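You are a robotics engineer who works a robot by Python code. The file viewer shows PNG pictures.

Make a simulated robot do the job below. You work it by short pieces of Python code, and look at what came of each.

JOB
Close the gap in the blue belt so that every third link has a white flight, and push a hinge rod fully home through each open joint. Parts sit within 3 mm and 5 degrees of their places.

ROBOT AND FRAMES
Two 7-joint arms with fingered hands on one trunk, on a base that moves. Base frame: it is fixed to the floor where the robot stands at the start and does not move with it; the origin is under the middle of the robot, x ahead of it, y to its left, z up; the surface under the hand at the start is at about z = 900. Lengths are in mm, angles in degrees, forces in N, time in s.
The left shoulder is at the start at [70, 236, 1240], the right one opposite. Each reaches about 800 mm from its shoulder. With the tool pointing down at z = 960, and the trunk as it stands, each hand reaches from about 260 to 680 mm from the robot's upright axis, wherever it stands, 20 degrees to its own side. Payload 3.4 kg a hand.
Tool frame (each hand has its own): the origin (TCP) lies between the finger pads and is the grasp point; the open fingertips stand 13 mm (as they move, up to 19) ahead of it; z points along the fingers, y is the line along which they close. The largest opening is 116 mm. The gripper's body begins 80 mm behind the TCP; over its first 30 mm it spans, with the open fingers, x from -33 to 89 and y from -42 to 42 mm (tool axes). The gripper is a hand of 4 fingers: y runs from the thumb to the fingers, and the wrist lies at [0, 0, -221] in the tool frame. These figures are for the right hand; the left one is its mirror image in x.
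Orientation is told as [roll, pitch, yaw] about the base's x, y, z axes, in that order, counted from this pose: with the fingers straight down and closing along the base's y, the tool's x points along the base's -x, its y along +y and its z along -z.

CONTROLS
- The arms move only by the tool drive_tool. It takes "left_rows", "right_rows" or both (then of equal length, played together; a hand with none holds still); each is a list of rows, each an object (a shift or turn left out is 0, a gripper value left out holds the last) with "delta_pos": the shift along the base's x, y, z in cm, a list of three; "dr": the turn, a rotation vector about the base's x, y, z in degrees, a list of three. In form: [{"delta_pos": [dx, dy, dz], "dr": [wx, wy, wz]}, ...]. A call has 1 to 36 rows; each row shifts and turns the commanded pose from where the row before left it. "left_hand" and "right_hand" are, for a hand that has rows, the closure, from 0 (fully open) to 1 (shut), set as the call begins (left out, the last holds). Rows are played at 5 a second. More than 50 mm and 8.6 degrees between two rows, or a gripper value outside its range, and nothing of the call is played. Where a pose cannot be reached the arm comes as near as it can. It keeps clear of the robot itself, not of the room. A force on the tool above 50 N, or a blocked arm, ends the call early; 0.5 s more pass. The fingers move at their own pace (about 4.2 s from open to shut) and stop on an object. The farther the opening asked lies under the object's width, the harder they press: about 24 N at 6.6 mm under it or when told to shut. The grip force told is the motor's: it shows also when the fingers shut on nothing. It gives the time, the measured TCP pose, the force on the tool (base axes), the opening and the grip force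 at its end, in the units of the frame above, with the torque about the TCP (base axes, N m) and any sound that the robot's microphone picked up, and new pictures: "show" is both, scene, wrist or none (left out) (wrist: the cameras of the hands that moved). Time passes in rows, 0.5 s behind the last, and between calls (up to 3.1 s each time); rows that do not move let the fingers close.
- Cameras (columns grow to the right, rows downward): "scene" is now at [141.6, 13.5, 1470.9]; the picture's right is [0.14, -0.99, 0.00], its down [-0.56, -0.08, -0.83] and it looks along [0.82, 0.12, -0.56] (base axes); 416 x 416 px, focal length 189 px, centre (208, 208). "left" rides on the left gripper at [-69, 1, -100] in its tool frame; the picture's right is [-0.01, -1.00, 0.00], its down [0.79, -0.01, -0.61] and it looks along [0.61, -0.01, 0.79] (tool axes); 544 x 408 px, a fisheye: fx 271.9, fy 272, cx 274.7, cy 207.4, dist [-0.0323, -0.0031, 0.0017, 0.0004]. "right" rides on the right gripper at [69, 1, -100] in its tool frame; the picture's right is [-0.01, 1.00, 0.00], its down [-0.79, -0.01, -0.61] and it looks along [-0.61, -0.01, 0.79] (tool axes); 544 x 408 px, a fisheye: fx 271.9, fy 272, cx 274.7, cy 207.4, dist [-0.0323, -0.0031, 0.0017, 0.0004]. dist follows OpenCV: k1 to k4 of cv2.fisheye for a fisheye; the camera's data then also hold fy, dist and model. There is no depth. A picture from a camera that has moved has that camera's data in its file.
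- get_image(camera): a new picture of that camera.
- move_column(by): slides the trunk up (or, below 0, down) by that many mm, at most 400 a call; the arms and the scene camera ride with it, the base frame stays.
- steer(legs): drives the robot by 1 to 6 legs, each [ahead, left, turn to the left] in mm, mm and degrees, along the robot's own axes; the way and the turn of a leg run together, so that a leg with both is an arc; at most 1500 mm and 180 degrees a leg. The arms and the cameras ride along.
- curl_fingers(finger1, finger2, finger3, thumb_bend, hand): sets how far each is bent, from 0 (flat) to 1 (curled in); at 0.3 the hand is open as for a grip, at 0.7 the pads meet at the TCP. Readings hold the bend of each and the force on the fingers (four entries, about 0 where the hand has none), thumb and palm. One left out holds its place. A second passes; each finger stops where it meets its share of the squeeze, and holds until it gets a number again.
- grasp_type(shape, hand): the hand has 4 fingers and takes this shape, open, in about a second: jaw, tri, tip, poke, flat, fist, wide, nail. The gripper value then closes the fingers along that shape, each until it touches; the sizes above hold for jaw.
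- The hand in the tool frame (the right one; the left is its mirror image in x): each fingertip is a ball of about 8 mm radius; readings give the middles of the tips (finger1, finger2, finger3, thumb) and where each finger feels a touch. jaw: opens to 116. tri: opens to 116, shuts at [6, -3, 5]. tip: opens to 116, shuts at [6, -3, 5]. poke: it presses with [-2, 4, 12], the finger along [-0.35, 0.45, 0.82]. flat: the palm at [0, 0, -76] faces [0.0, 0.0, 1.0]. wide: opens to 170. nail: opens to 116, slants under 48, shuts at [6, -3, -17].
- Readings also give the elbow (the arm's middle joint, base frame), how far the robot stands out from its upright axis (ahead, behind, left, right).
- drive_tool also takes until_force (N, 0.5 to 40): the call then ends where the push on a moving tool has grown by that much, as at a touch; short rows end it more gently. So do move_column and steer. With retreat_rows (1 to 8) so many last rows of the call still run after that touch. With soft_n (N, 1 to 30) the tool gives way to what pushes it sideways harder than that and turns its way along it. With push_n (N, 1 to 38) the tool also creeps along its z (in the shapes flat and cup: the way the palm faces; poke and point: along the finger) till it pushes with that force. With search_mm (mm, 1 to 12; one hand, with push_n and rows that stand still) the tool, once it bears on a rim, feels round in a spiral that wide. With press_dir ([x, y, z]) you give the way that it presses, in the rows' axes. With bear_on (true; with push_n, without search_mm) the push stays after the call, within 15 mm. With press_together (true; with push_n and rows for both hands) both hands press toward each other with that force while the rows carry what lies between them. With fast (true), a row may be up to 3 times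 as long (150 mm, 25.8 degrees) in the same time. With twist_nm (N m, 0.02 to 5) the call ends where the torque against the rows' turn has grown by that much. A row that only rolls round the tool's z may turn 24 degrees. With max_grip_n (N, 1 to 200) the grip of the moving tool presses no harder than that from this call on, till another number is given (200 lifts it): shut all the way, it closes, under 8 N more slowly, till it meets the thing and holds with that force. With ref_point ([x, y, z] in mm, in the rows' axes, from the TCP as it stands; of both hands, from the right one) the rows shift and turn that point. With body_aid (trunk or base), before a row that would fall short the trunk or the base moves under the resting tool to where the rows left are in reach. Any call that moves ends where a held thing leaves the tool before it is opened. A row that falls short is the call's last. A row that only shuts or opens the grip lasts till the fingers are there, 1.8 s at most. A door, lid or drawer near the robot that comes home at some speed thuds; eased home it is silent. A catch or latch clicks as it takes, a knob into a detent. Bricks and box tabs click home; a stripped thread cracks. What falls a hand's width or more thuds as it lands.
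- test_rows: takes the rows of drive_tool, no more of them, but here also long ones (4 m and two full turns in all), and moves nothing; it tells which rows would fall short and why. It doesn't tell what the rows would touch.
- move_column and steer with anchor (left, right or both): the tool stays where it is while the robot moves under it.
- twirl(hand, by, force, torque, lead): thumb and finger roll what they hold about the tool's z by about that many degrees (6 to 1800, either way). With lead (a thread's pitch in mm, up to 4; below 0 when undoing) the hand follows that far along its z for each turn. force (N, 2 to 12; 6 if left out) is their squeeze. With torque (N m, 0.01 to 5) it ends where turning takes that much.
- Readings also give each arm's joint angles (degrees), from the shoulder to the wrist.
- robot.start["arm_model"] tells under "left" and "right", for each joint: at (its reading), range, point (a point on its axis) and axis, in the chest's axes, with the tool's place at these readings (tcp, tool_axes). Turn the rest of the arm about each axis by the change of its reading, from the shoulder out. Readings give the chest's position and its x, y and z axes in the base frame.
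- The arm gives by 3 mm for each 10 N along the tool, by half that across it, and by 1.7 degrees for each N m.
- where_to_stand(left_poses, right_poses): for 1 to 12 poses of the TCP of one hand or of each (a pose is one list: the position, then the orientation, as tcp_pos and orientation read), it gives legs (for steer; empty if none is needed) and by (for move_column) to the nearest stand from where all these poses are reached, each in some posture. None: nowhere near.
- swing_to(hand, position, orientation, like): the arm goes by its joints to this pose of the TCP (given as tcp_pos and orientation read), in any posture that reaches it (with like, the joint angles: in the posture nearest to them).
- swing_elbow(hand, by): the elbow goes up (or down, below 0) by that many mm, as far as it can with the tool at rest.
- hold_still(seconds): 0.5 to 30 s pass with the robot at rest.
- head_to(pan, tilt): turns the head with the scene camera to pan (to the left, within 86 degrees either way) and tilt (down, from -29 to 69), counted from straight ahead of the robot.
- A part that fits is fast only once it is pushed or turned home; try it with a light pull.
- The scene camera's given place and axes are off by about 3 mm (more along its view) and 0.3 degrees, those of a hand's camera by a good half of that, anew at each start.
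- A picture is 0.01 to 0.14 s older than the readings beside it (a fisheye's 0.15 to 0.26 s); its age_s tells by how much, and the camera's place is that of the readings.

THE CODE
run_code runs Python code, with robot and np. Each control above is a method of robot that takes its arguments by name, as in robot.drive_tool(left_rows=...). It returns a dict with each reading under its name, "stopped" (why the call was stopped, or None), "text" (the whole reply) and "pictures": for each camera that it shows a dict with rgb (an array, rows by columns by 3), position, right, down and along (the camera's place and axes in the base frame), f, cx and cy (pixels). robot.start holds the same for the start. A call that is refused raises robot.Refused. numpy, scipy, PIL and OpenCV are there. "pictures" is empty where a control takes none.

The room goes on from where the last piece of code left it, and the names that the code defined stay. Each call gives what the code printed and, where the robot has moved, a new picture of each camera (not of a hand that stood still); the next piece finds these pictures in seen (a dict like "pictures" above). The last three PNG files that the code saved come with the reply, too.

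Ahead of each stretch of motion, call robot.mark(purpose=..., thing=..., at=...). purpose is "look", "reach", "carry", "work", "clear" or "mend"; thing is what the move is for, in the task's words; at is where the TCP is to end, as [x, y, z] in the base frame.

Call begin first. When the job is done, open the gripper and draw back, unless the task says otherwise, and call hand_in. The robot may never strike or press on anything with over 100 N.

Request:
begin()

```text
The code runs in /workdir/runs/start0.
time_s: 0.0
left_tcp_pos: [386.9, 274.4, 1165.6]
left_orientation: [0.0, 0.0, 0.0]
left_force: [0.2, 0.5, -0.4]
left_moment: [-0.01, 0.03, 0.01]
left_gripper_width: 116.0
left_grip_force: 0.0
left_shape: jaw
left_bend: [0.3, 0.3, 0.3, 0.3]
left_finger forces: [0.1, 0.0, 0.0, 0.1, 0.0, 0.2]
left_fingertips: [[-18.3, 66.1, 5.2], [19.0, 66.1, 4.4], [18.8, -65.9, 4.9], [-19.2, -66.7, 5.4]]
left_joint angles: [-12.7, 127.1, 28.2, 117.6, -52.8, 83.1, -51.2]
left_elbow: [134.7, 443.5, 1407.0]
right_tcp_pos: [544.6, -164.6, 1176.5]
right_orientation: [0.1, 0.2, 0.0]
right_force: [0.2, -0.6, 0.0]
right_moment: [0.01, 0.01, 0.03]
right_gripper_width: 115.9
right_grip_force: 0.0
right_shape: jaw
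right_bend: [0.3, 0.3, 0.3, 0.3]
right_finger forces: [0.0, 0.1, 0.0, 0.1, 0.1, 0.0]
right_fingertips: [[19.2, 66.0, 5.2], [-19.6, 66.3, 4.0], [-19.2, -65.7, 5.0], [19.5, -66.4, 5.3]]
right_joint angles: [107.7, 29.6, -88.5, 71.4, -78.4, 104.4, 133.5]
right_elbow: [308.7, -346.6, 1315.8]
trunk travel left (down, up): [-747.0, 193.0]
robot x, y, heading: [2.7, 2.5, 0.2]
stands out: [595.0, 263.0, 525.0, 411.0]
chest position: [3.7, 0.3, 1240.7]
chest axes: [[1.0, 0.0, -0.0027], [0.0, 1.0, -0.0005], [0.0027, 0.0005, 1.0]]
head pan, tilt: [8.3, 34.0]
at 0 s; pictures: scene, right, left
```

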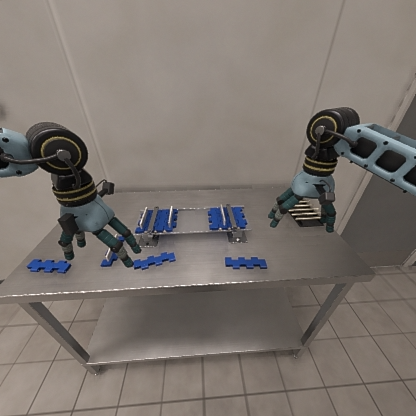

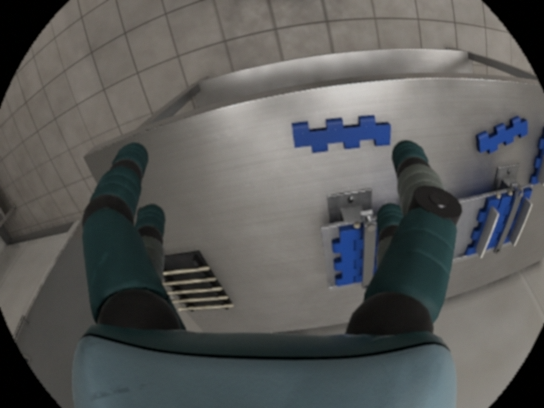

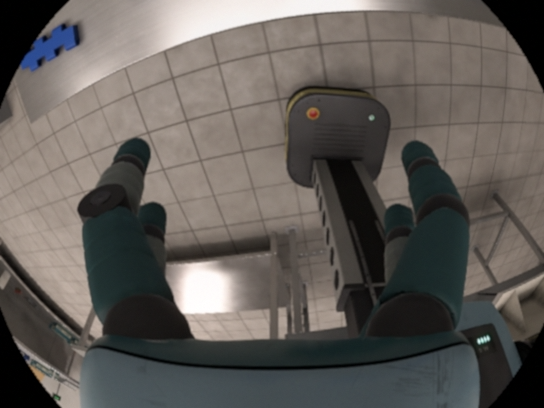

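```python
import json, cv2
from PIL import Image
print(robot.start.keys())
P=robot.start['pictures']
for k,v in P.items():
    print(k,{a:b for a,b in v.items() if a!='rgb'})
print(robot.start['arm_model'])
def up(p,box,s,name):
    im=Image.fromarray(p['rgb']).crop(box)
    im=im.resize((im.width*s,im.height*s),Image.BICUBIC); im.save(name)
up(P['scene'],(10,170,350,300),4,'a.png')
up(P['right'],(270,90,544,320),4,'b.png')
up(P['right'],(130,220,270,340),6,'c.png')
```

```text
dict_keys(['stopped', 'text', 'time_s', 'left_tcp_pos', 'left_orientation', 'left_force', 'left_moment', 'left_gripper_width', 'left_grip_force', 'left_shape', 'left_bend', 'left_finger forces', 'left_fingertips', 'left_joint angles', 'left_elbow', 'right_tcp_pos', 'right_orientation', 'right_force', 'right_moment', 'right_gripper_width', 'right_grip_force', 'right_shape', 'right_bend', 'right_finger forces', 'right_fingertips', 'right_joint angles', 'right_elbow', 'trunk travel left (down, up)', 'robot x, y, heading', 'stands out', 'chest position', 'chest axes', 'head pan, tilt', 'pictures', 'arm_model'])
scene {'position': array([ 141.6,   13.5, 1470.9]), 'right': array([ 1.445e-01, -9.895e-01,  1.000e-04]), 'down': array([-0.5553, -0.0812, -0.8277]), 'along': array([ 0.819 ,  0.1195, -0.5612]), 'f': 188.8, 'cx': 208.0, 'cy': 208.0, 'age_s': 0.11}
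right {'position': array([ 476.6, -165.2, 1276.6]), 'right': array([ 8.8e-03,  1.0e+00, -8.0e-04]), 'down': array([ 0.7959, -0.0065,  0.6055]), 'along': array([ 0.6054, -0.006 , -0.7959]), 'f': 271.9, 'cx': 274.7, 'cy': 207.4, 'fy': 272.0, 'dist': array([-0.0323, -0.0031,  0.0017,  0.0004]), 'model': 'fisheye', 'age_s': 0.237}
left {'position': array([ 456. ,  275.4, 1267.4]), 'right': array([ 1.080e-02, -9.999e-01,  2.000e-04]), 'down': array([-0.7941, -0.0084,  0.6076]), 'along': array([-0.6076, -0.0068, -0.7943]), 'f': 271.9, 'cx': 274.7, 'cy': 207.4, 'fy': 272.0, 'dist': array([-0.0323, -0.0031,  0.0017,  0.0004]), 'model': 'fisheye', 'age_s': 0.171}
{'left': {'at': [-12.65, 127.08, 28.17, 117.58, -52.76, 83.13, -51.16], 'range': [[-66.0, 170.0], [-23.0, 147.0], [-147.0, 147.0], [2.0, 144.0], [-164.0, 164.0], [-115.0, 115.0], [-172.0, 172.0]], 'point': [[66.7, 168.6, 0.4], [66.7, 235.5, 0.4], [77.4, 300.9, 48.7], [129.4, 445.4, 166.6], [220.4, 401.6, 172.6], [380.3, 273.3, 148.6], [380.6, 273.3, 93.6]], 'axis': [[0.0, -1.0, -0.0005], [0.9763, 0.0001, -0.2164], [-0.1305, -0.7975, -0.589], [0.3086, 0.5319, -0.7885], [-0.7747, 0.6216, 0.1161], [0.6261, 0.7797, 0.0035], [-0.005, -0.0005, 1.0]], 'slides': [False, False, False, False, False, False, False], 'tcp': [381.4, 273.4, -72.8], 'tool_axes': [[-1.0, -0.0013, -0.005], [-0.0013, 1.0, 0.0005], [0.005, 0.0005, -1.0]]}, 'right': {'at': [107.69, 29.58, -88.53, 71.42, -78.45, 104.38, 133.5], 'range': [[-66.0, 170.0], [-23.0, 147.0], [-147.0, 147.0], [2.0, 144.0], [-164.0, 164.0], [-115.0, 115.0], [-172.0, 172.0]], 'point': [[66.7, -169.8, 0.2], [66.7, -236.7, 0.2], [134.6, -277.2, 22.0], [306.3, -346.8, 78.0], [392.7, -303.4, 108.1], [537.5, -165.8, 160.1], [537.8, -165.8, 105.1]], 'axis': [[0.0, -1.0, -0.0005], [0.3065, 0.0005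, -0.9519], [0.8278, -0.4938, 0.2663], [-0.3184, -0.0228, 0.9477], [0.7015, 0.6667, 0.2518], [-0.6884, 0.7253, -0.0026], [0.0044, 0.0006, -1.0]], 'slides': [False, False, False, False, False, False, False], 'tcp': [538.5, -165.7, -61.3], 'tool_axes': [[-1.0, -0.0001, -0.0044], [-0.0001, 1.0, 0.0006], [0.0044, 0.0006, -1.0]]}}
at 0 s; pictures: a.png, b.png, c.png
```

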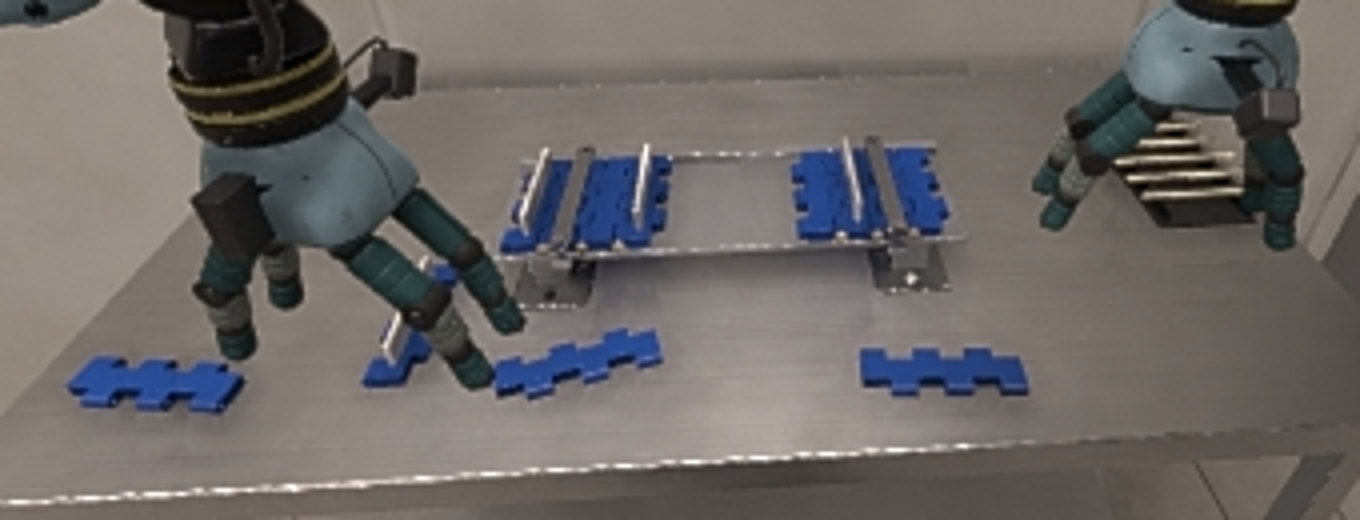

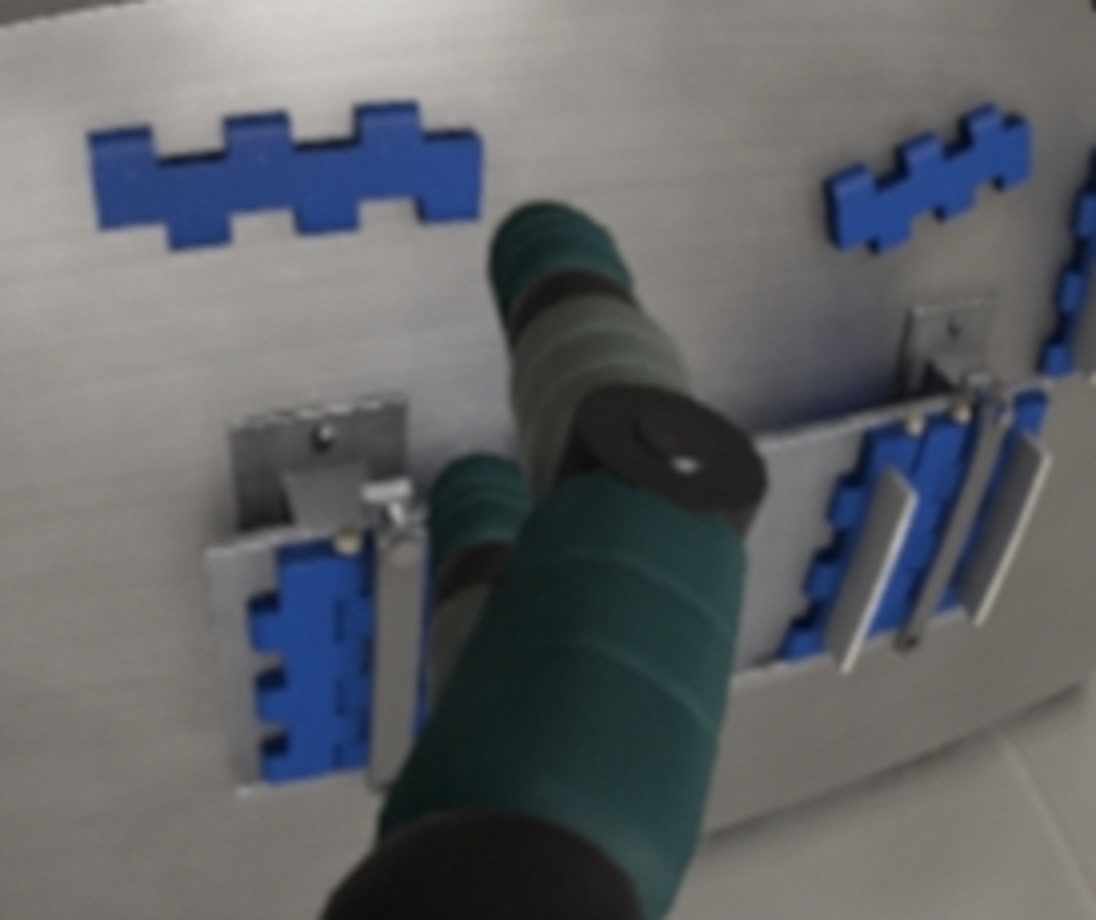

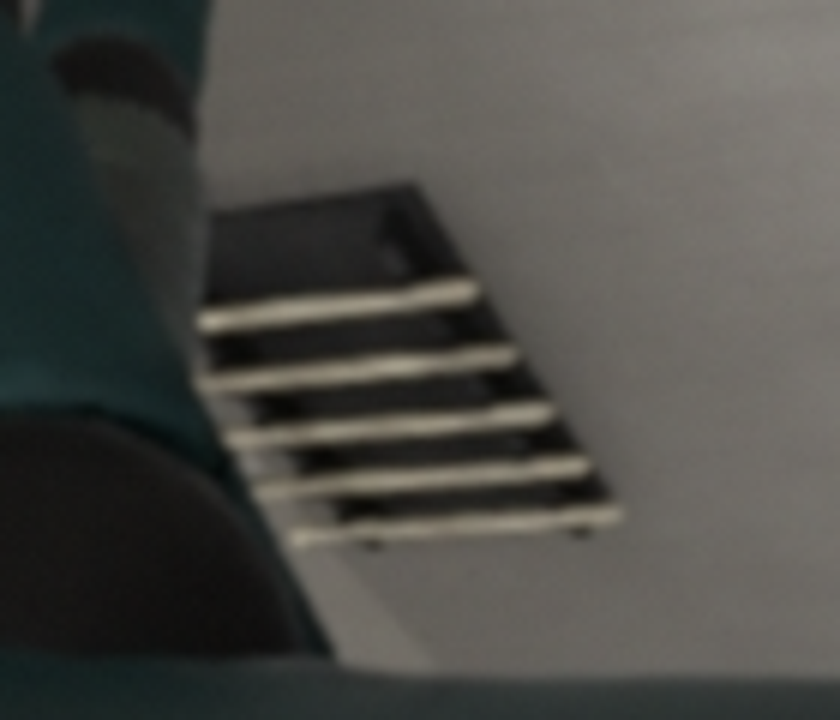

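```python
from scipy.spatial.transform import Rotation as Rot
from PIL import ImageDraw
def camR(p): return np.array([p['right'],p['down'],p['along']],float)
def proj(p,X):
    X=np.asarray(X,float); sh=X.shape[:-1]
    c=(X.reshape(-1,3)-p['position'])@camR(p).T
    if p.get('model')=='fisheye':
        r=np.hypot(c[:,0],c[:,1])+1e-12; th=np.arctan2(r,c[:,2]); k=p['dist']
        td=th*(1+k[0]*th**2+k[1]*th**4+k[2]*th**6+k[3]*th**8)
        u=p['f']*td*c[:,0]/r+p['cx']; v=p['fy']*td*c[:,1]/r+p['cy']
    else:
        u=p['f']*c[:,0]/c[:,2]+p['cx']; v=p['f']*c[:,1]/c[:,2]+p['cy']
    return np.stack([u,v],-1).reshape(sh+(2,))
def ray(p,u,v):
    if p.get('model')=='fisheye':
        x=(u-p['cx'])/p['f']; y=(v-p['cy'])/p['fy']; td=np.hypot(x,y)+1e-12; th=td;k=p['dist']
        for _ in range(20): th=td/(1+k[0]*th**2+k[1]*th**4+k[2]*th**6+k[3]*th**8)
        d=np.array([np.sin(th)*x/td,np.sin(th)*y/td,np.cos(th)])
    else:
        d=np.array([(u-p['cx'])/p['f'],(v-p['cy'])/p['f'],1.]); d/=np.linalg.norm(d)
    return d@camR(p)
def onz(p,u,v,z):
    d=ray(p,u,v); return p['position']+d*(z-p['position'][2])/d[2]
def tri(obs):
    A=np.zeros((3,3));b=np.zeros(3)
    for p,u,v in obs:
        d=ray(p,u,v);M=np.eye(3)-np.outer(d,d);A+=M;b+=M@p['position']
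    X=np.linalg.solve(A,b)
    return X,[np.round(proj(p,X)-[u,v],1) for p,u,v in obs]
def top(p,xr,yr,z,s,name=None,grid=50):
    xs=xr[1]-(np.arange(int((xr[1]-xr[0])*s))+.5)/s; ys=yr[1]-(np.arange(int((yr[1]-yr[0])*s))+.5)/s
    X,Y=np.meshgrid(xs,ys,indexing='ij')
    uv=proj(p,np.stack([X,Y,np.full_like(X,z)],-1)).astype(np.float32)
    a=cv2.remap(p['rgb'],uv[...,0],uv[...,1],cv2.INTER_CUBIC)
    if name:
        im=Image.fromarray(a); d=ImageDraw.Draw(im)
        if grid:
            for x in np.arange(np.ceil(xr[0]/grid)*grid,xr[1],grid):
                r=(xr[1]-x)*s; d.text((2,r),str(int(x)),fill=(255,255,0))
                for y in np.arange(np.ceil(yr[0]/grid)*grid,yr[1],grid):
                    c=(yr[1]-y)*s; d.line([c-3,r,c+3,r],fill=(255,0,0)); d.line([c,r-3,c,r+3],fill=(255,0,0))
            for y in np.arange(np.ceil(yr[0]/grid)*grid,yr[1],grid):
                d.text(((yr[1]-y)*s,2),str(int(y)),fill=(255,255,0))
        im.save(name)
    return a
P0=P
top(P['scene'],(450,1000),(-450,700),900,1.2,'a.png')
top(P['right'],(450,1000),(-450,700),900,1.2,'b.png')
# link corner triangulation
print(tri([(P['scene'],10+1028/4,170+392/4),(P['right'],270+90/4,90+132/4)]))
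print(tri([(P['scene'],10+967/4,170+238/4),(P['right'],270+207/4,90+550/4)]))
```

```text
(array([ 610.44683947, -137.64820918,  904.98901685]), [array([1. , 0.9]), array([2.4, 1.8])])
(array([786.86086764, -85.60829695, 931.38593846]), [array([0.3, 0.7]), array([0.9, 1.6])])
at 0 s; pictures: a.png, b.png
```

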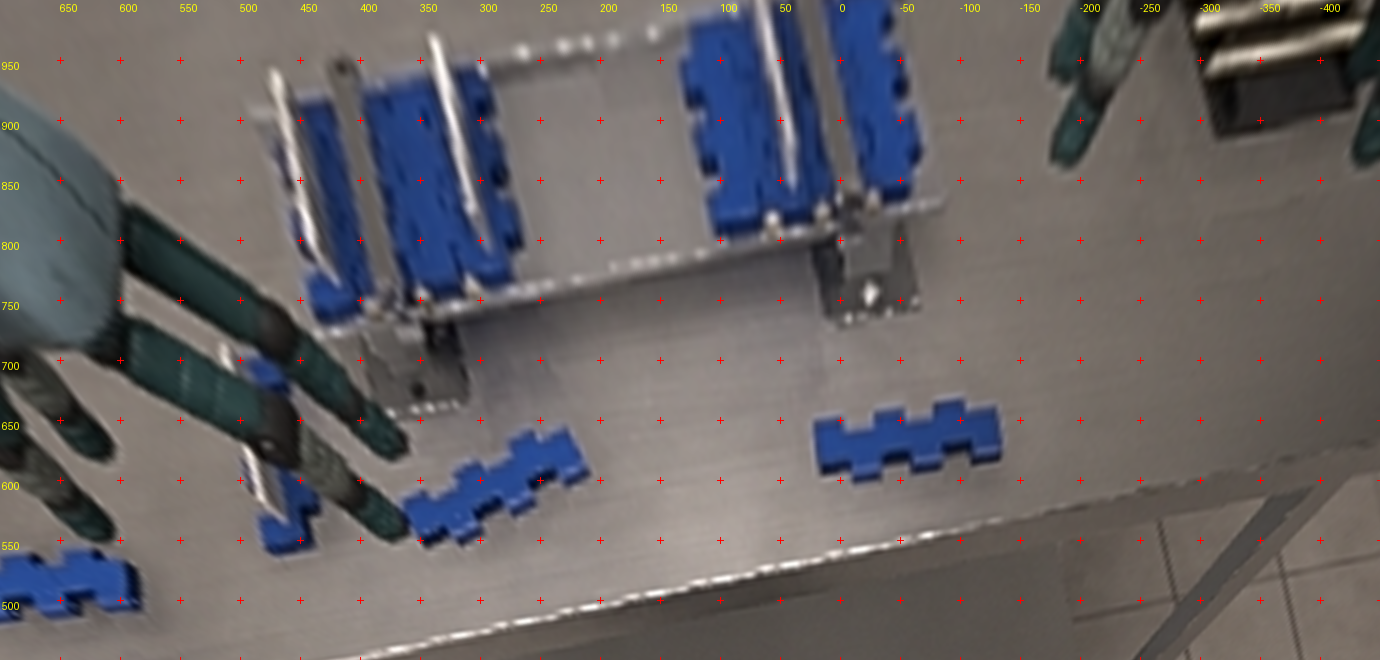

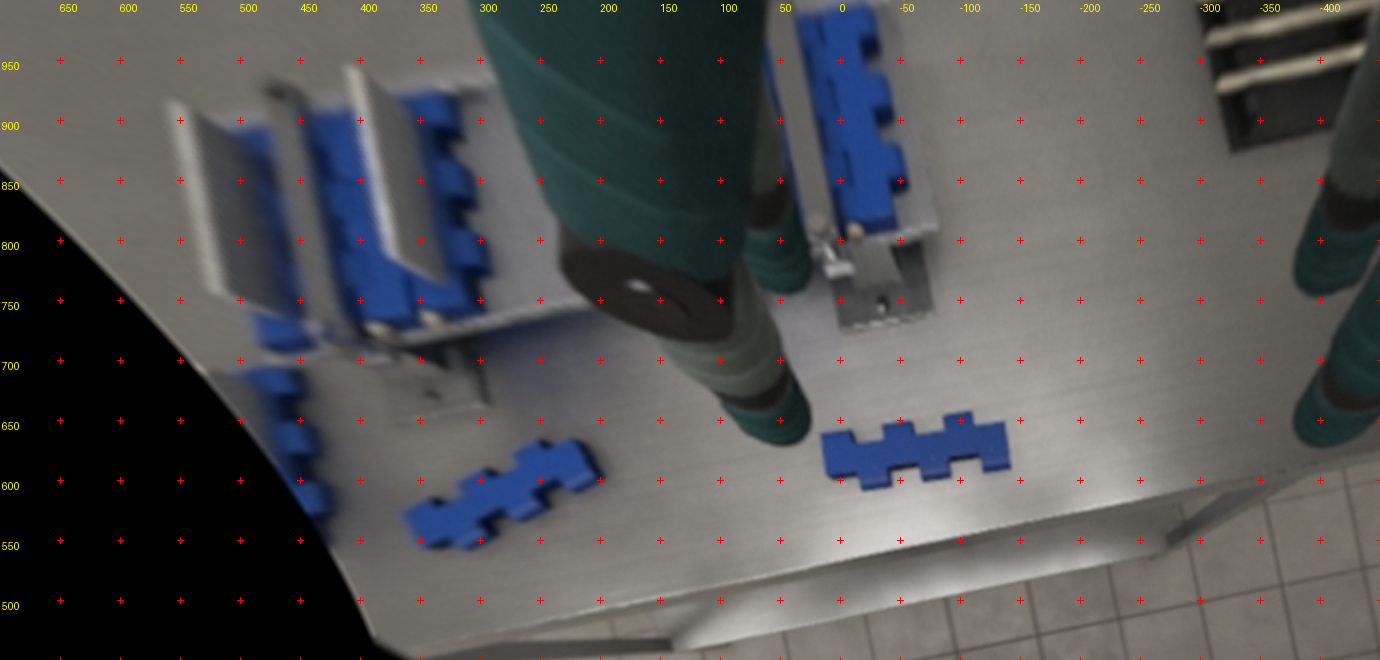

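```python
S=P['scene'];L=P['left'];Rr=P['right']
up(S,(0,150,416,416),3,'a.png')
up(L,(0,0,544,408),2,'b.png')
up(Rr,(0,0,544,408),2,'c.png')
for z in (0,100,150,200,250,300):
    print(z,onz(L,340,93,z).round(),onz(L,288,150,z).round(),onz(L,389,150,z).round(),'shelf',onz(S,92,364,z).round(),onz(S,301,348,z).round())
print(onz(S,0,296,900),onz(S,372,275,900),onz(S,292,185,900),onz(S,120,192,900))
```

```text
0 [175. -39.   0.] [-142.  200.    0.] [-114. -353.    0.] shelf [462. 794.   0.] [ 741. -522.    0.]
100 [197. -14. 100.] [-95. 206. 100.] [ -69. -303.  100.] shelf [440. 741. 100.] [ 700. -486.  100.]
150 [208.  -1. 150.] [-71. 209. 150.] [ -46. -279.  150.] shelf [429. 714. 150.] [ 679. -468.  150.]
200 [219.  11. 200.] [-48. 212. 200.] [ -24. -254.  200.] shelf [419. 688. 200.] [ 659. -450.  200.]
250 [230.  23. 250.] [-24. 215. 250.] [  -1. -229.  250.] shelf [408. 661. 250.] [ 639. -431.  250.]
300 [241.  36. 300.] [ -1. 218. 300.] [  21. -204.  300.] shelf [397. 634. 300.] [ 618. -413.  300.]
[383.30435029 719.83218532 900.        ] [ 640.78482186 -499.96386057  900.        ] [1320.96761012 -372.02293535  900.        ] [1070.08671098  696.56416986  900.        ]
at 0 s; pictures: a.png, b.png, c.png
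```

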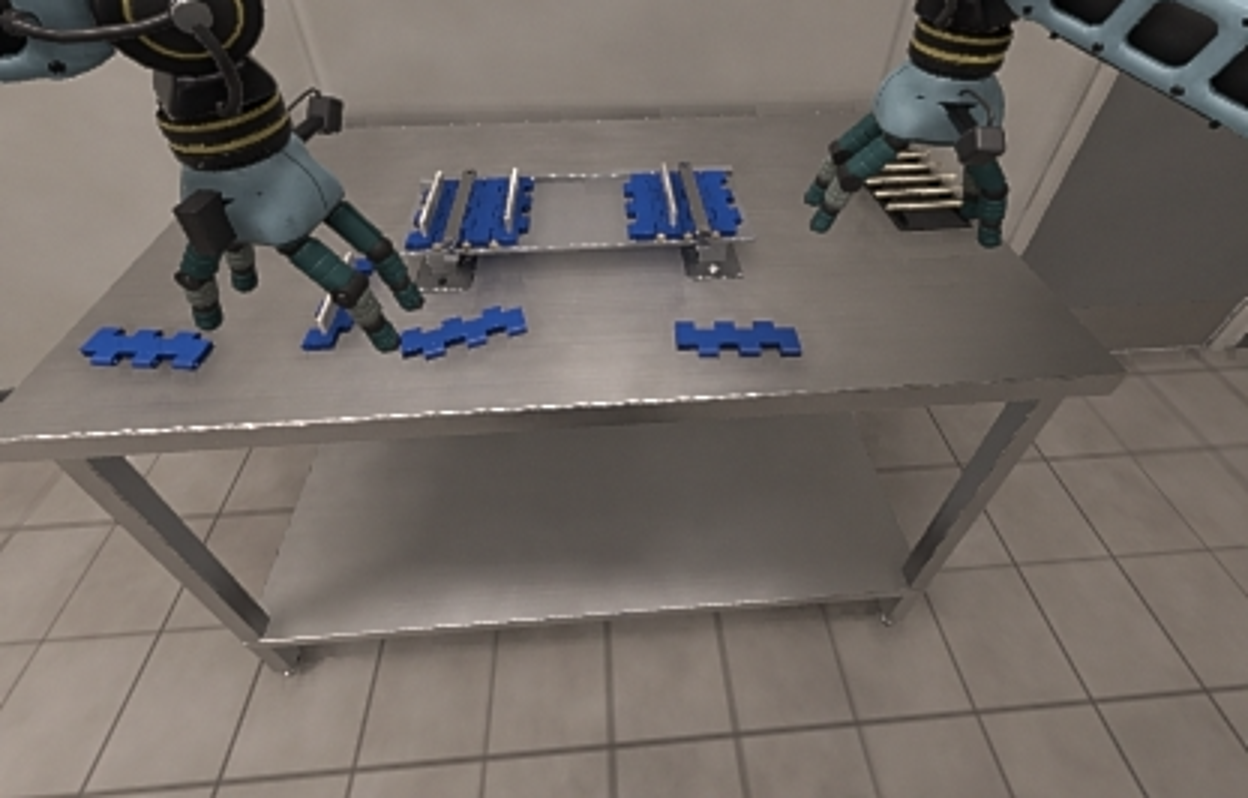

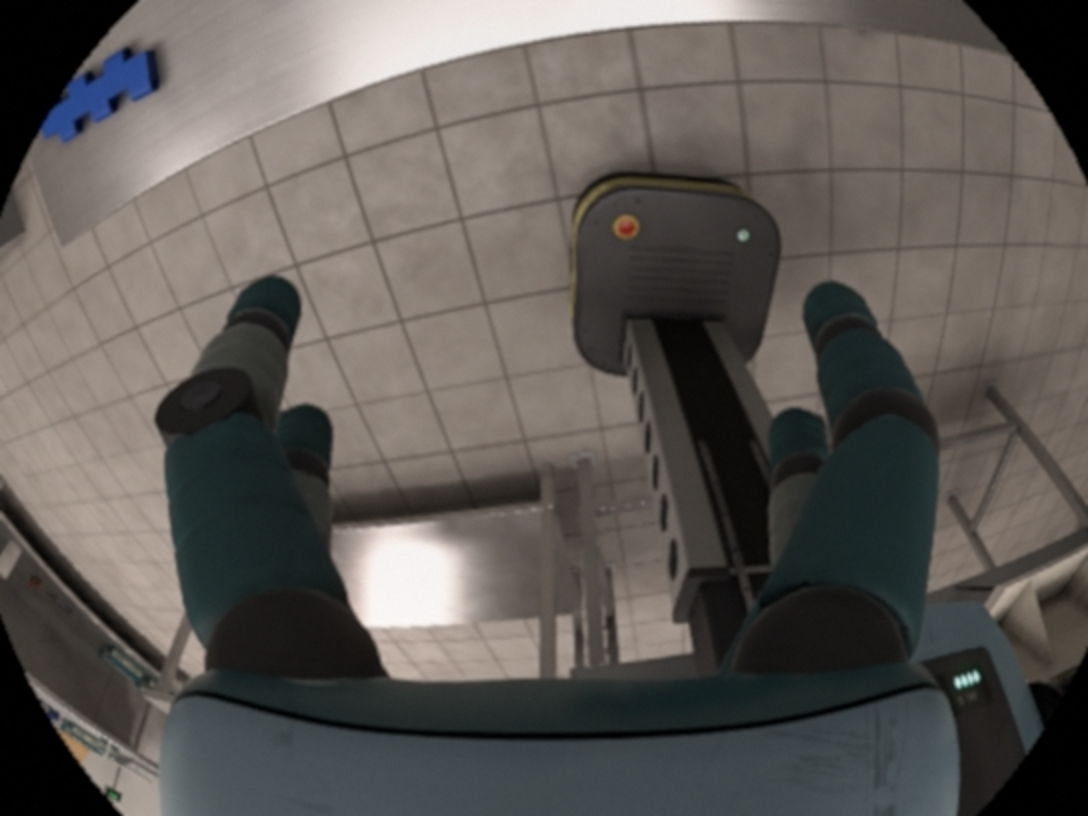

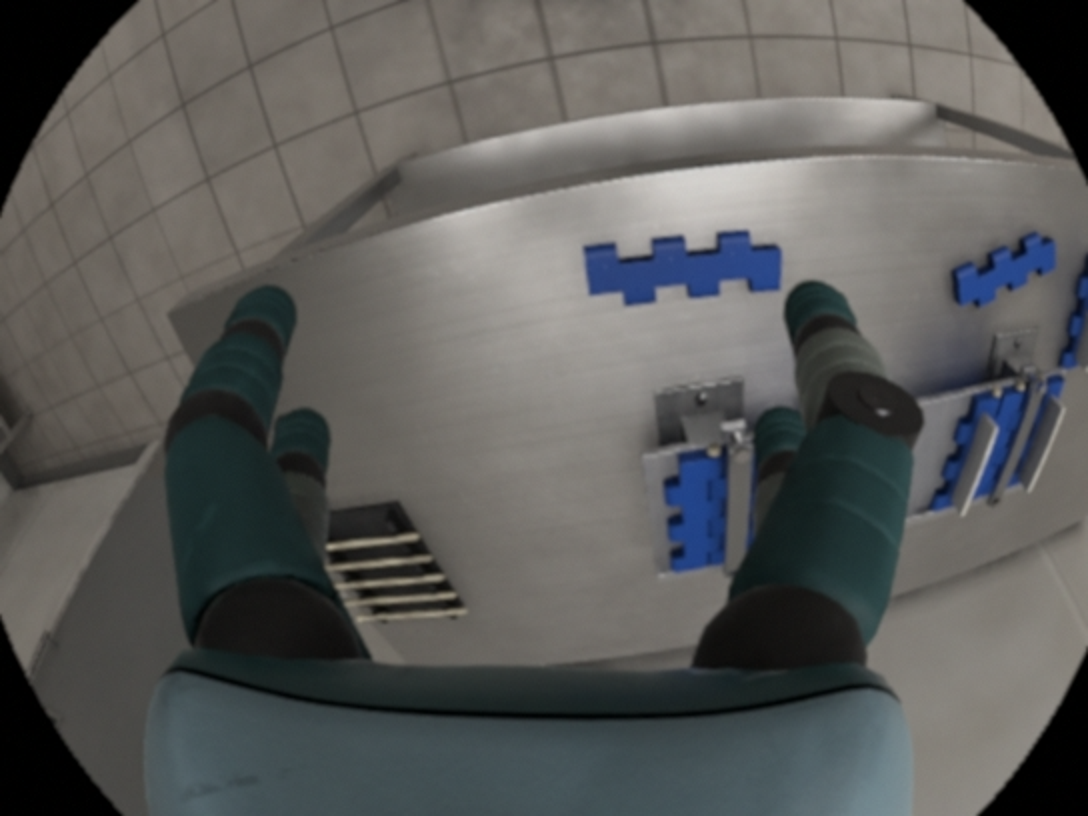

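```python
YAW=12.0
RT=Rot.from_euler('z',YAW,degrees=True).as_matrix()
def B(p): return RT@np.asarray(p,float)      # table -> base
def T(p): return RT.T@np.asarray(p,float)    # base -> table
def tcam(p):
    q=dict(p)
    for k in ('position','right','down','along'): q[k]=T(p[k])
    return q
S0,R0,L0=tcam(S),tcam(Rr),tcam(L)
print('rod1 head',tri([(S0,10+1140/4,170+192/4),(R0,130+478/6,220+290/6)]))
print('rod2 head',tri([(S0,10+1127/4,170+176/4),(R0,130+517/6,220+355/6)]))
for px in [(478,290),(517,355),(553,412),(590,466),(620,515)]:
    print(onz(R0,130+px[0]/6,220+px[1]/6,930).round())
print('flight top',tri([(S0,10+645/4,170+146/4),(R0,270+845/4,90+668/4)]))
top(S0,(500,1000),(-650,650),945,1.1,'a.png')
top(R0,(500,1000),(-650,650),945,1.1,'b.png')
top(S0,(500,1000),(-650,650),910,1.1,'c.png')
```

```text
rod1 head (array([ 841.8201221 , -490.73904674,  910.87921472]), [array([1.1, 1.1]), array([2.2, 2.4])])
rod2 head (array([ 910.54684559, -508.98913811,  885.11104255]), [array([0.5, 0.9]), array([1.1, 1.9])])
[ 812. -480.  930.]
[ 849. -480.  930.]
[ 884. -480.  930.]
[ 921. -479.  930.]
[ 957. -479.  930.]
flight top (array([890.09459894, 108.67237319, 977.04393035]), [array([0. , 0.2]), array([0.1, 0.4])])
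at 0 s; pictures: a.png, b.png, c.png
```

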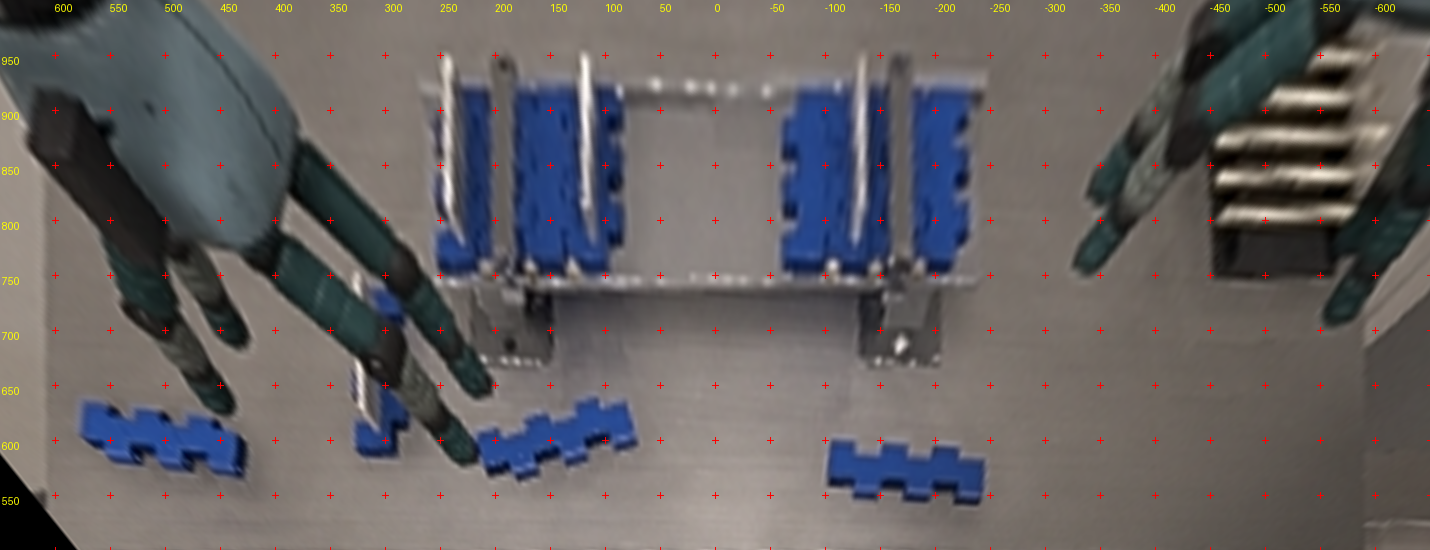

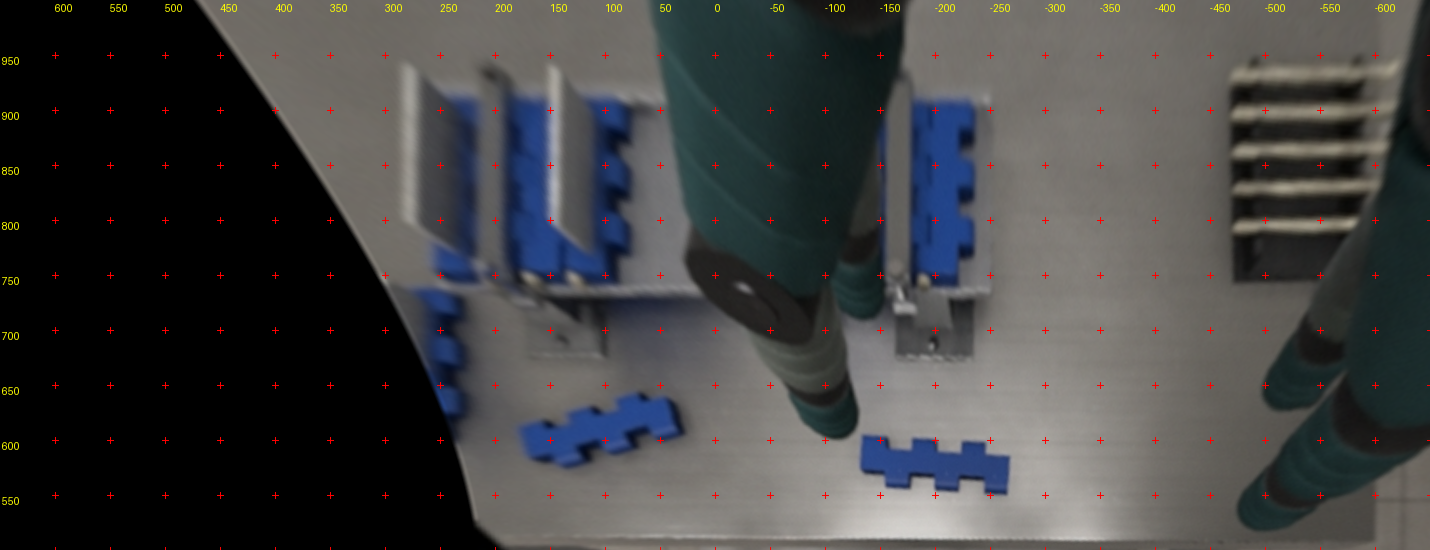

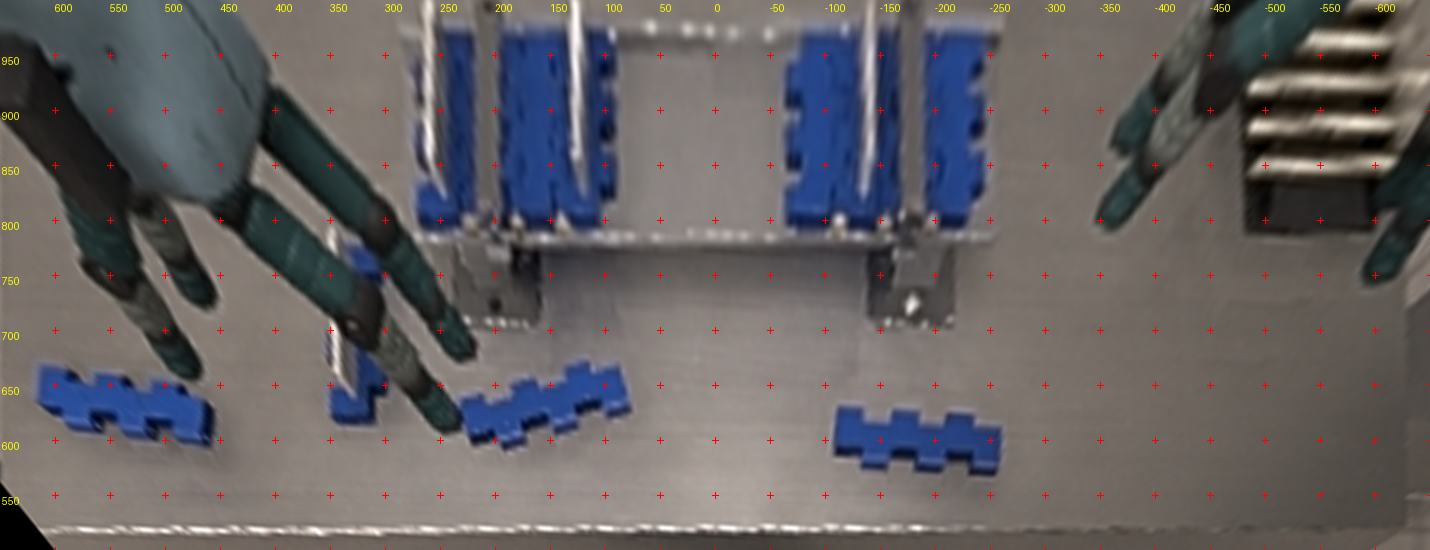

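```python
top(R0,(550,660),(-280,-90),912,6,'a.png',10)
AM=robot.start['arm_model']
from scipy.optimize import least_squares
R_DOWN=np.array([[-1,0,0],[0,1,0],[0,0,-1.]])
def oriR(o): return Rot.from_euler('xyz',o,degrees=True).as_matrix()@R_DOWN
def Rori(R): return Rot.from_matrix(R@R_DOWN.T).as_euler('xyz',degrees=True)
def fk(h,q):
    m=AM[h]; R=np.eye(3); t=np.zeros(3); pts=[]
    for i in range(7):
        a=np.array(m['axis'][i]);a=a/np.linalg.norm(a); p=np.array(m['point'][i])
        pts.append(R@p+t)
        Ri=Rot.from_rotvec(a*np.radians(q[i]-m['at'][i])).as_matrix()
        t=t+R@(p-Ri@p); R=R@Ri
    return R@np.array(m['tcp'])+t, R@np.array(m['tool_axes']).T, pts
def ik(h,pos,R,chest,q0=None,margin=4):
    m=AM[h]; rg=np.array(m['range']); q0=np.array(m['at'] if q0 is None else q0,float)
    q0=np.clip(q0,rg[:,0]+margin+.1,rg[:,1]-margin-.1)
    def f(q):
        p,Rq,_=fk(h,q); return np.r_[p+chest-pos,np.degrees(Rot.from_matrix(Rq@R.T).as_rotvec())*3,(q-q0)*0.01]
    s=least_squares(f,q0,bounds=(rg[:,0]+margin,rg[:,1]-margin),max_nfev=60)
    return s.x,np.linalg.norm(s.fun[:6])
ch=np.array([275,-50,1240.])
for h,pos,o in [('left',(630,535,910),(0,0,80)),('left',(630,535,910),(0,0,-100)),('left',(630,535,910),(0,0,-10)),('left',(812,70,960),(0,0,0)),('left',(812,70,960),(0,0,-90)),('left',(812,70,960),(0,0,90)),('left',(812,70,960),(0,0,179)),('left',(812,-10,1060),(0,0,0)),
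  ('right',(600,-185,910),(0,0,90)),('right',(600,-185,910),(0,0,-90)),('right',(812,-50,960),(0,0,0)),('right',(812,-50,960),(0,0,90)),('right',(812,-510,930),(0,0,-90)),('right',(812,-510,930),(15,0,-90)),('right',(957,-510,930),(30,0,-90)),('right',(957,-510,930),(40,0,-90)),('right',(730,90,955),(0,0,0)),('right',(600,-70,955),(0,0,0))]:
    q,e=ik(h,np.array(pos,float),oriR(o),ch); print(h,pos,o,q.round(),round(e,1))
```

```text
left (630, 535, 910) (0, 0, 80) [-23. 111. -20.  85. -60.  51. -26.] 0.0
left (630, 535, 910) (0, 0, -100) [ -15.  114.  -28.  102.  -90.   42. -168.] 50.2
left (630, 535, 910) (0, 0, -10) [ -17.  105.  -20.   85.  -68.   56. -113.] 0.0
left (812, 70, 960) (0, 0, 0) [-62. 143.  46. 102. -73.  47. -37.] 63.0
left (812, 70, 960) (0, 0, -90) [ -62.  143.   46.  102.  -73.   47. -127.] 63.0
left (812, 70, 960) (0, 0, 90) [-62. 143.  46. 102. -73.  47.  53.] 63.0
left (812, 70, 960) (0, 0, 179) [-62. 143.  46. 102. -73.  47. 142.] 63.0
left (812, -10, 1060) (0, 0, 0) [-62. 143.  63. 103. -72.  57. -31.] 80.2
right (600, -185, 910) (0, 0, 90) [  88.   48. -111.  130. -106.   74.   85.] 0.0
right (600, -185, 910) (0, 0, -90) [ 103.   54. -143.  108.  -37.   37.  168.] 140.6
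right (812, -50, 960) (0, 0, 0) [ 87.   5. -97.  59. -89.  82. 145.] 0.0
right (812, -50, 960) (0, 0, 90) [ 87.   5. -97.  59. -89.  82.  55.] 0.0
right (812, -510, 930) (0, 0, -90) [ 102.   45. -143.   50.  -48.   67.  168.] 16.0
right (812, -510, 930) (15, 0, -90) [ 110.   59. -143.   69.  -55.   50.  168.] 27.4
right (957, -510, 930) (30, 0, -90) [  89.   40. -126.   38.  -53.   39.  168.] 0.0
right (957, -510, 930) (40, 0, -90) [  97.   45. -142.   53.  -45.   19.  168.] 0.0
right (730, 90, 955) (0, 0, 0) [ 86. -17. -98.  52. -89.  82. 159.] 0.0
right (600, -70, 955) (0, 0, 0) [ 137.   -6. -139.  119.  -47.   32.  168.] 0.0
at 0 s; pictures: a.png
```

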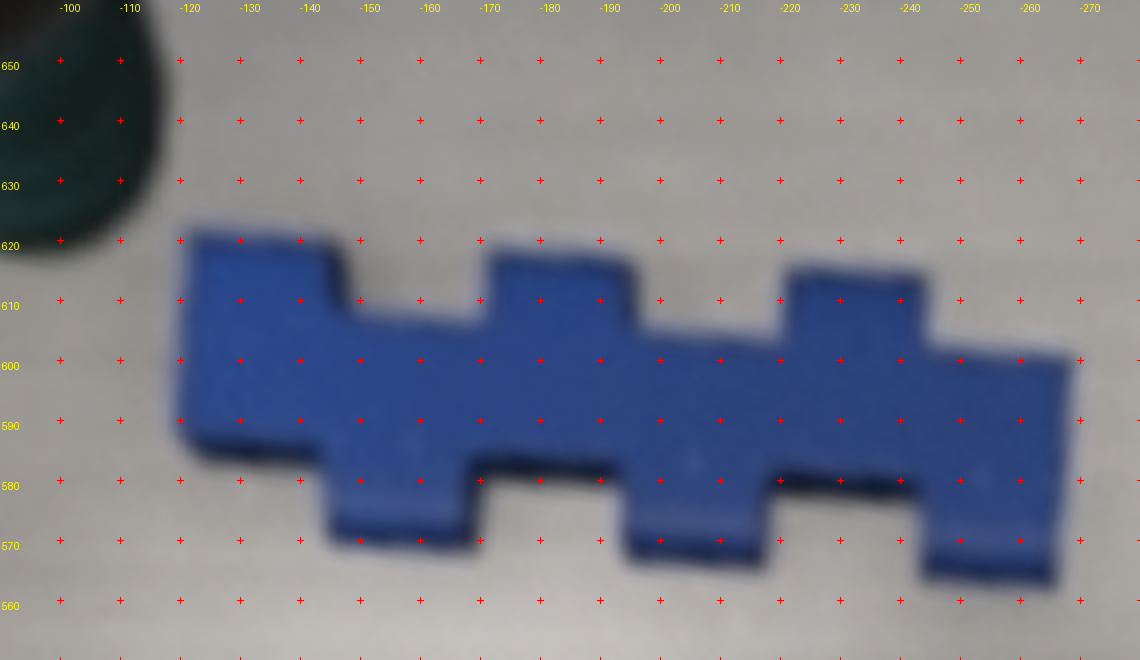

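```python
print('shelf corner',tri([(S0,905/3,150+587/3),(R0,400/2,168/2)]), tri([(S0,268/3,150+638/3),(R0,935/2,103/2)]))
qL=np.array([90,30,90,70,80,-90,50.])
for trial in ([90,30,-90,70,-80,90,-50],[90,30,90,70,80,90,-50],[90,30,90,70,-100,-90,-50]):
    p,R,pts=fk('left',trial); print(trial,p.round(),Rori(R).round(),pts[3].round())
```

```text
shelf corner (array([ 563.91668785, -597.36444486,  184.84022694]), [array([1. , 0.6]), array([1.2, 0.4])]) (array([557.76088325, 601.08149716, 201.26975411]), [array([0.1, 0.3]), array([0.2, 0.2])])
[90, 30, -90, 70, -80, 90, -50] [ 545.  145. -216.] [-8.  6. -0.] [318. 347.   1.]
[90, 30, 90, 70, 80, 90, -50] [ 227.  694. -217.] [  8.  -6. 140.] [289. 397.   1.]
[90, 30, 90, 70, -100, -90, -50] [ 227.  694. -217.] [ -8.   6. -40.] [289. 397.   1.]
at 0 s; pictures: none, as the robot has not moved
```

```python
QL=[90,30,-90,70,-80,90,-50]; QR=[90,30,-90,70,-80,90,130]; QRf=[90,30,-90,70,100,-90,-50]
for v0 in (-50,-80):
  ch=np.array([272,v0,1240.]); print(v0)
  for h,q0,pos,o in [('left',QL,(630,535,910),(0,0,80)),('left',QL,(700,330,940),(0,0,0)),('left',QL,(635,155,910),(0,0,105)),('left',QL,(812,70,960),(0,0,0)),('left',QL,(812,70,960),(0,0,179)),('left',QL,(812,-10,1060),(0,0,0)),
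  ('right',QRf,(600,-185,910),(0,0,90)),('right',QRf,(600,-185,910),(0,0,-90)),('right',QRf,(812,-50,960),(0,0,0)),('right',QRf,(812,-30,1060),(0,0,0)),('right',QRf,(812,-530,930),(0,0,-90)),('right',QRf,(884,-530,930),(20,0,-90)),('right',QRf,(957,-530,930),(30,0,-90)),('right',QRf,(957,-530,930),(40,0,-90)),('right',QRf,(730,90,955),(0,0,0)),('right',QRf,(600,90,955),(0,0,0)),('right',QRf,(600,-70,955),(0,0,0))]:
    q,e=ik(h,np.array(pos,float),oriR(o),ch,q0); print(h,pos,o,q.round(),round(e,1))
```

```text
-50
left (630, 535, 910) (0, 0, 80) [  80.   93. -100.   84.  -87.   70.  -19.] 0.0
left (700, 330, 940) (0, 0, 0) [ 84.  77. -97. 105. -95.  78. -62.] 0.0
left (635, 155, 910) (0, 0, 105) [  73.   62.  -93.  125. -107.   80.   80.] 0.0
left (812, 70, 960) (0, 0, 0) [ 87.  26. -96.  76. -91.  82. -40.] 0.0
left (812, 70, 960) (0, 0, 179) [  99.   23. -116.   76.  -75.   71.  137.] 0.0
left (812, -10, 1060) (0, 0, 0) [ 96.  13. -92.  67. -84.  92. -36.] 0.0
right (600, -185, 910) (0, 0, 90) [  85.   48. -108.  129.   74.  -76.  -96.] 0.0
right (600, -185, 910) (0, 0, -90) [ 68.  50. -91. 129.  68. -85.  80.] 0.0
right (812, -50, 960) (0, 0, 0) [ 86.   4. -96.  58.  90. -83. -36.] 0.0
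right (812, -30, 1060) (0, 0, 0) [ 96.   0. -92.  54.  96. -92. -36.] 0.0
right (812, -530, 930) (0, 0, -90) [ 82.  55. -96.  54.  94. -78.  -1.] 0.0
right (884, -530, 930) (20, 0, -90) [ 79.  56. -92.  55.  92. -57.  -1.] 0.0
right (957, -530, 930) (30, 0, -90) [ 76.  39. -88.  26. 100. -49. -17.] 0.0
right (957, -530, 930) (40, 0, -90) [ 73.  51. -88.  47.  95. -34.  -7.] 0.0
right (730, 90, 955) (0, 0, 0) [ 85. -17. -97.  50.  90. -83. -22.] 0.0
right (600, 90, 955) (0, 0, 0) [ 85. -10. -97.  86.  86. -83.   6.] 0.0
right (600, -70, 955) (0, 0, 0) [ 83.  24. -96. 118.  81. -85.   5.] 0.0
-80
left (630, 535, 910) (0, 0, 80) [  80.   91. -100.   76.  -85.   70.  -26.] 0.0
left (700, 330, 940) (0, 0, 0) [ 84.  79. -97. 102. -94.  78. -67.] 0.0
left (635, 155, 910) (0, 0, 105) [  74.   67.  -95.  126. -106.   78.   75.] 0.0
left (812, 70, 960) (0, 0, 0) [ 87.  31. -96.  78. -91.  82. -43.] 0.0
left (812, 70, 960) (0, 0, 179) [  96.   29. -111.   78.  -80.   74.  136.] 0.0
left (812, -10, 1060) (0, 0, 0) [ 96.  18. -92.  71. -85.  92. -37.] 0.0
right (600, -185, 910) (0, 0, 90) [  85.   41. -107.  126.   74.  -76.  -92.] 0.0
right (600, -185, 910) (0, 0, -90) [ 67.  43. -90. 126.  68. -87.  84.] 0.0
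right (812, -50, 960) (0, 0, 0) [ 86.  -3. -96.  50.  91. -83. -37.] 0.0
right (812, -30, 1060) (0, 0, 0) [ 96.  -7. -92.  45.  96. -92. -38.] 0.0
right (812, -530, 930) (0, 0, -90) [ 83.  56. -96.  61.  92. -78.   5.] 0.0
right (884, -530, 930) (20, 0, -90) [ 79.  56. -93.  61.  88. -57.   6.] 0.0
right (957, -530, 930) (30, 0, -90) [ 77.  43. -90.  39.  94. -47.  -5.] 0.0
right (957, -530, 930) (40, 0, -90) [ 73.  52. -89.  54.  86. -34.   4.] 0.0
right (730, 90, 955) (0, 0, 0) [ 80. -19. -90.  49.  81. -83. -21.] 12.9
right (600, 90, 955) (0, 0, 0) [ 85. -16. -97.  77.  87. -83.   4.] 0.0
right (600, -70, 955) (0, 0, 0) [ 84.  18. -96. 114.  81. -85.   6.] 0.0
at 0 s; pictures: none, as the robot has not moved
```

```python
robot.mark(purpose='reach',thing='belt and loose links on the table',at=list(B([816,-215,1176]).round()))
r=robot.steer(legs=[[276,-21,12]])
print(r['text'])
```

```text
time_s: 2.7
left_tcp_pos: [597.1, 356.7, 1163.5]
left_orientation: [0.0, 0.1, 12.1]
left_force: [0.1, -0.3, -0.3]
left_moment: [0.01, 0.0, -0.02]
left_gripper_width: 116.0
left_grip_force: 0.0
left_shape: jaw
left_bend: [0.3, 0.3, 0.3, 0.3]
left_finger forces: [0.1, 0.0, 0.0, 0.0, 0.0, 0.0]
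left_fingertips: [[-18.3, 66.1, 5.2], [19.0, 66.1, 4.4], [18.8, -65.9, 4.9], [-19.2, -66.7, 5.4]]
left_joint angles: [-12.8, 127.2, 28.2, 117.4, -52.7, 83.1, -51.2]
left_elbow: [313.3, 468.9, 1408.3]
right_tcp_pos: [841.3, -40.1, 1174.8]
right_orientation: [-0.2, 0.2, 12.0]
right_force: [-0.4, 0.2, 0.5]
right_moment: [0.03, -0.01, 0.02]
right_gripper_width: 115.9
right_grip_force: 0.0
right_shape: jaw
right_bend: [0.3, 0.3, 0.3, 0.3]
right_finger forces: [0.0, 0.0, 0.1, 0.0, 0.0, 0.1]
right_fingertips: [[19.2, 66.0, 5.2], [-19.6, 66.3, 4.0], [-19.2, -65.7, 5.0], [19.5, -66.4, 5.3]]
right_joint angles: [107.7, 29.5, -88.5, 71.3, -78.4, 104.5, 133.4]
right_elbow: [650.7, -269.4, 1316.0]
trunk travel left (down, up): [-747.0, 193.0]
robot x, y, heading: [272.9, 4.4, 12.2]
stands out: [597.0, 263.0, 524.0, 411.0]
chest position: [279.0, 9.4, 1240.2]
chest axes: [[0.9781, 0.2082, -0.0039], [-0.2082, 0.9781, -0.0006], [0.0037, 0.0014, 1.0]]
head pan, tilt: [8.3, 34.0]
at 3 s; pictures: scene, right, left
```

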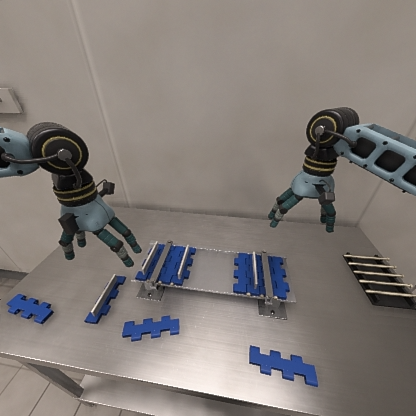

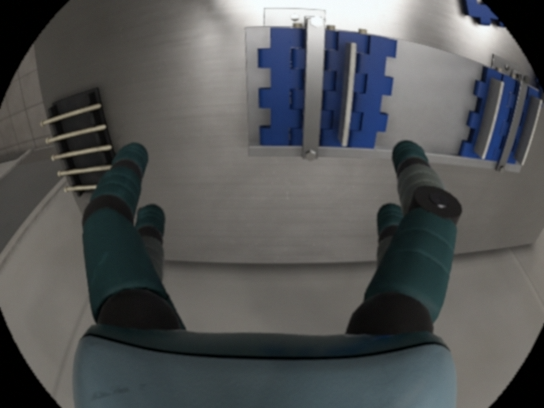

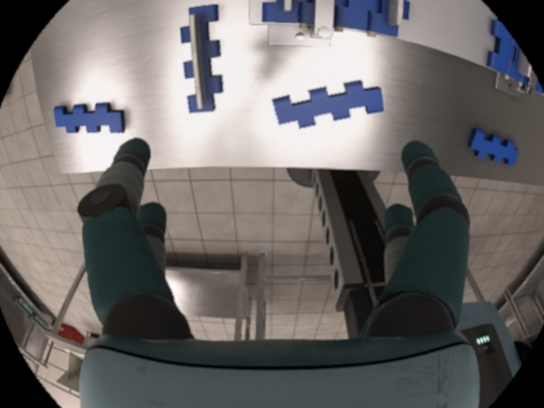

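```python
def shot(cam,n=4):
    ps=[robot.get_image(camera=cam)['pictures'][cam] for _ in range(n)]
    q=tcam(ps[-1]); q['rgb']=np.mean([p['rgb'] for p in ps],0).round().astype(np.uint8)
    q['sd']=np.std([p['position'] for p in ps],0)
    return q
S1,R1,L1=shot('scene'),shot('right'),shot('left')
for q in (S1,R1,L1): print(q['position'],q['sd'])
top(S1,(700,950),(-270,290),960,2.4,'a.png')
top(R1,(700,950),(-270,290),960,2.4,'b.png')
top(L1,(550,800),(50,640),912,2.4,'c.png')
```

```text
[ 412.32257477  -36.01366875 1470.7       ] [0. 0. 0.]
[ 746.71618542 -212.59677427 1276.3       ] [0. 0. 0.]
[ 727.12045907  225.24530629 1264.7       ] [0. 0. 0.]
at 3 s; pictures: a.png, b.png, c.png
```

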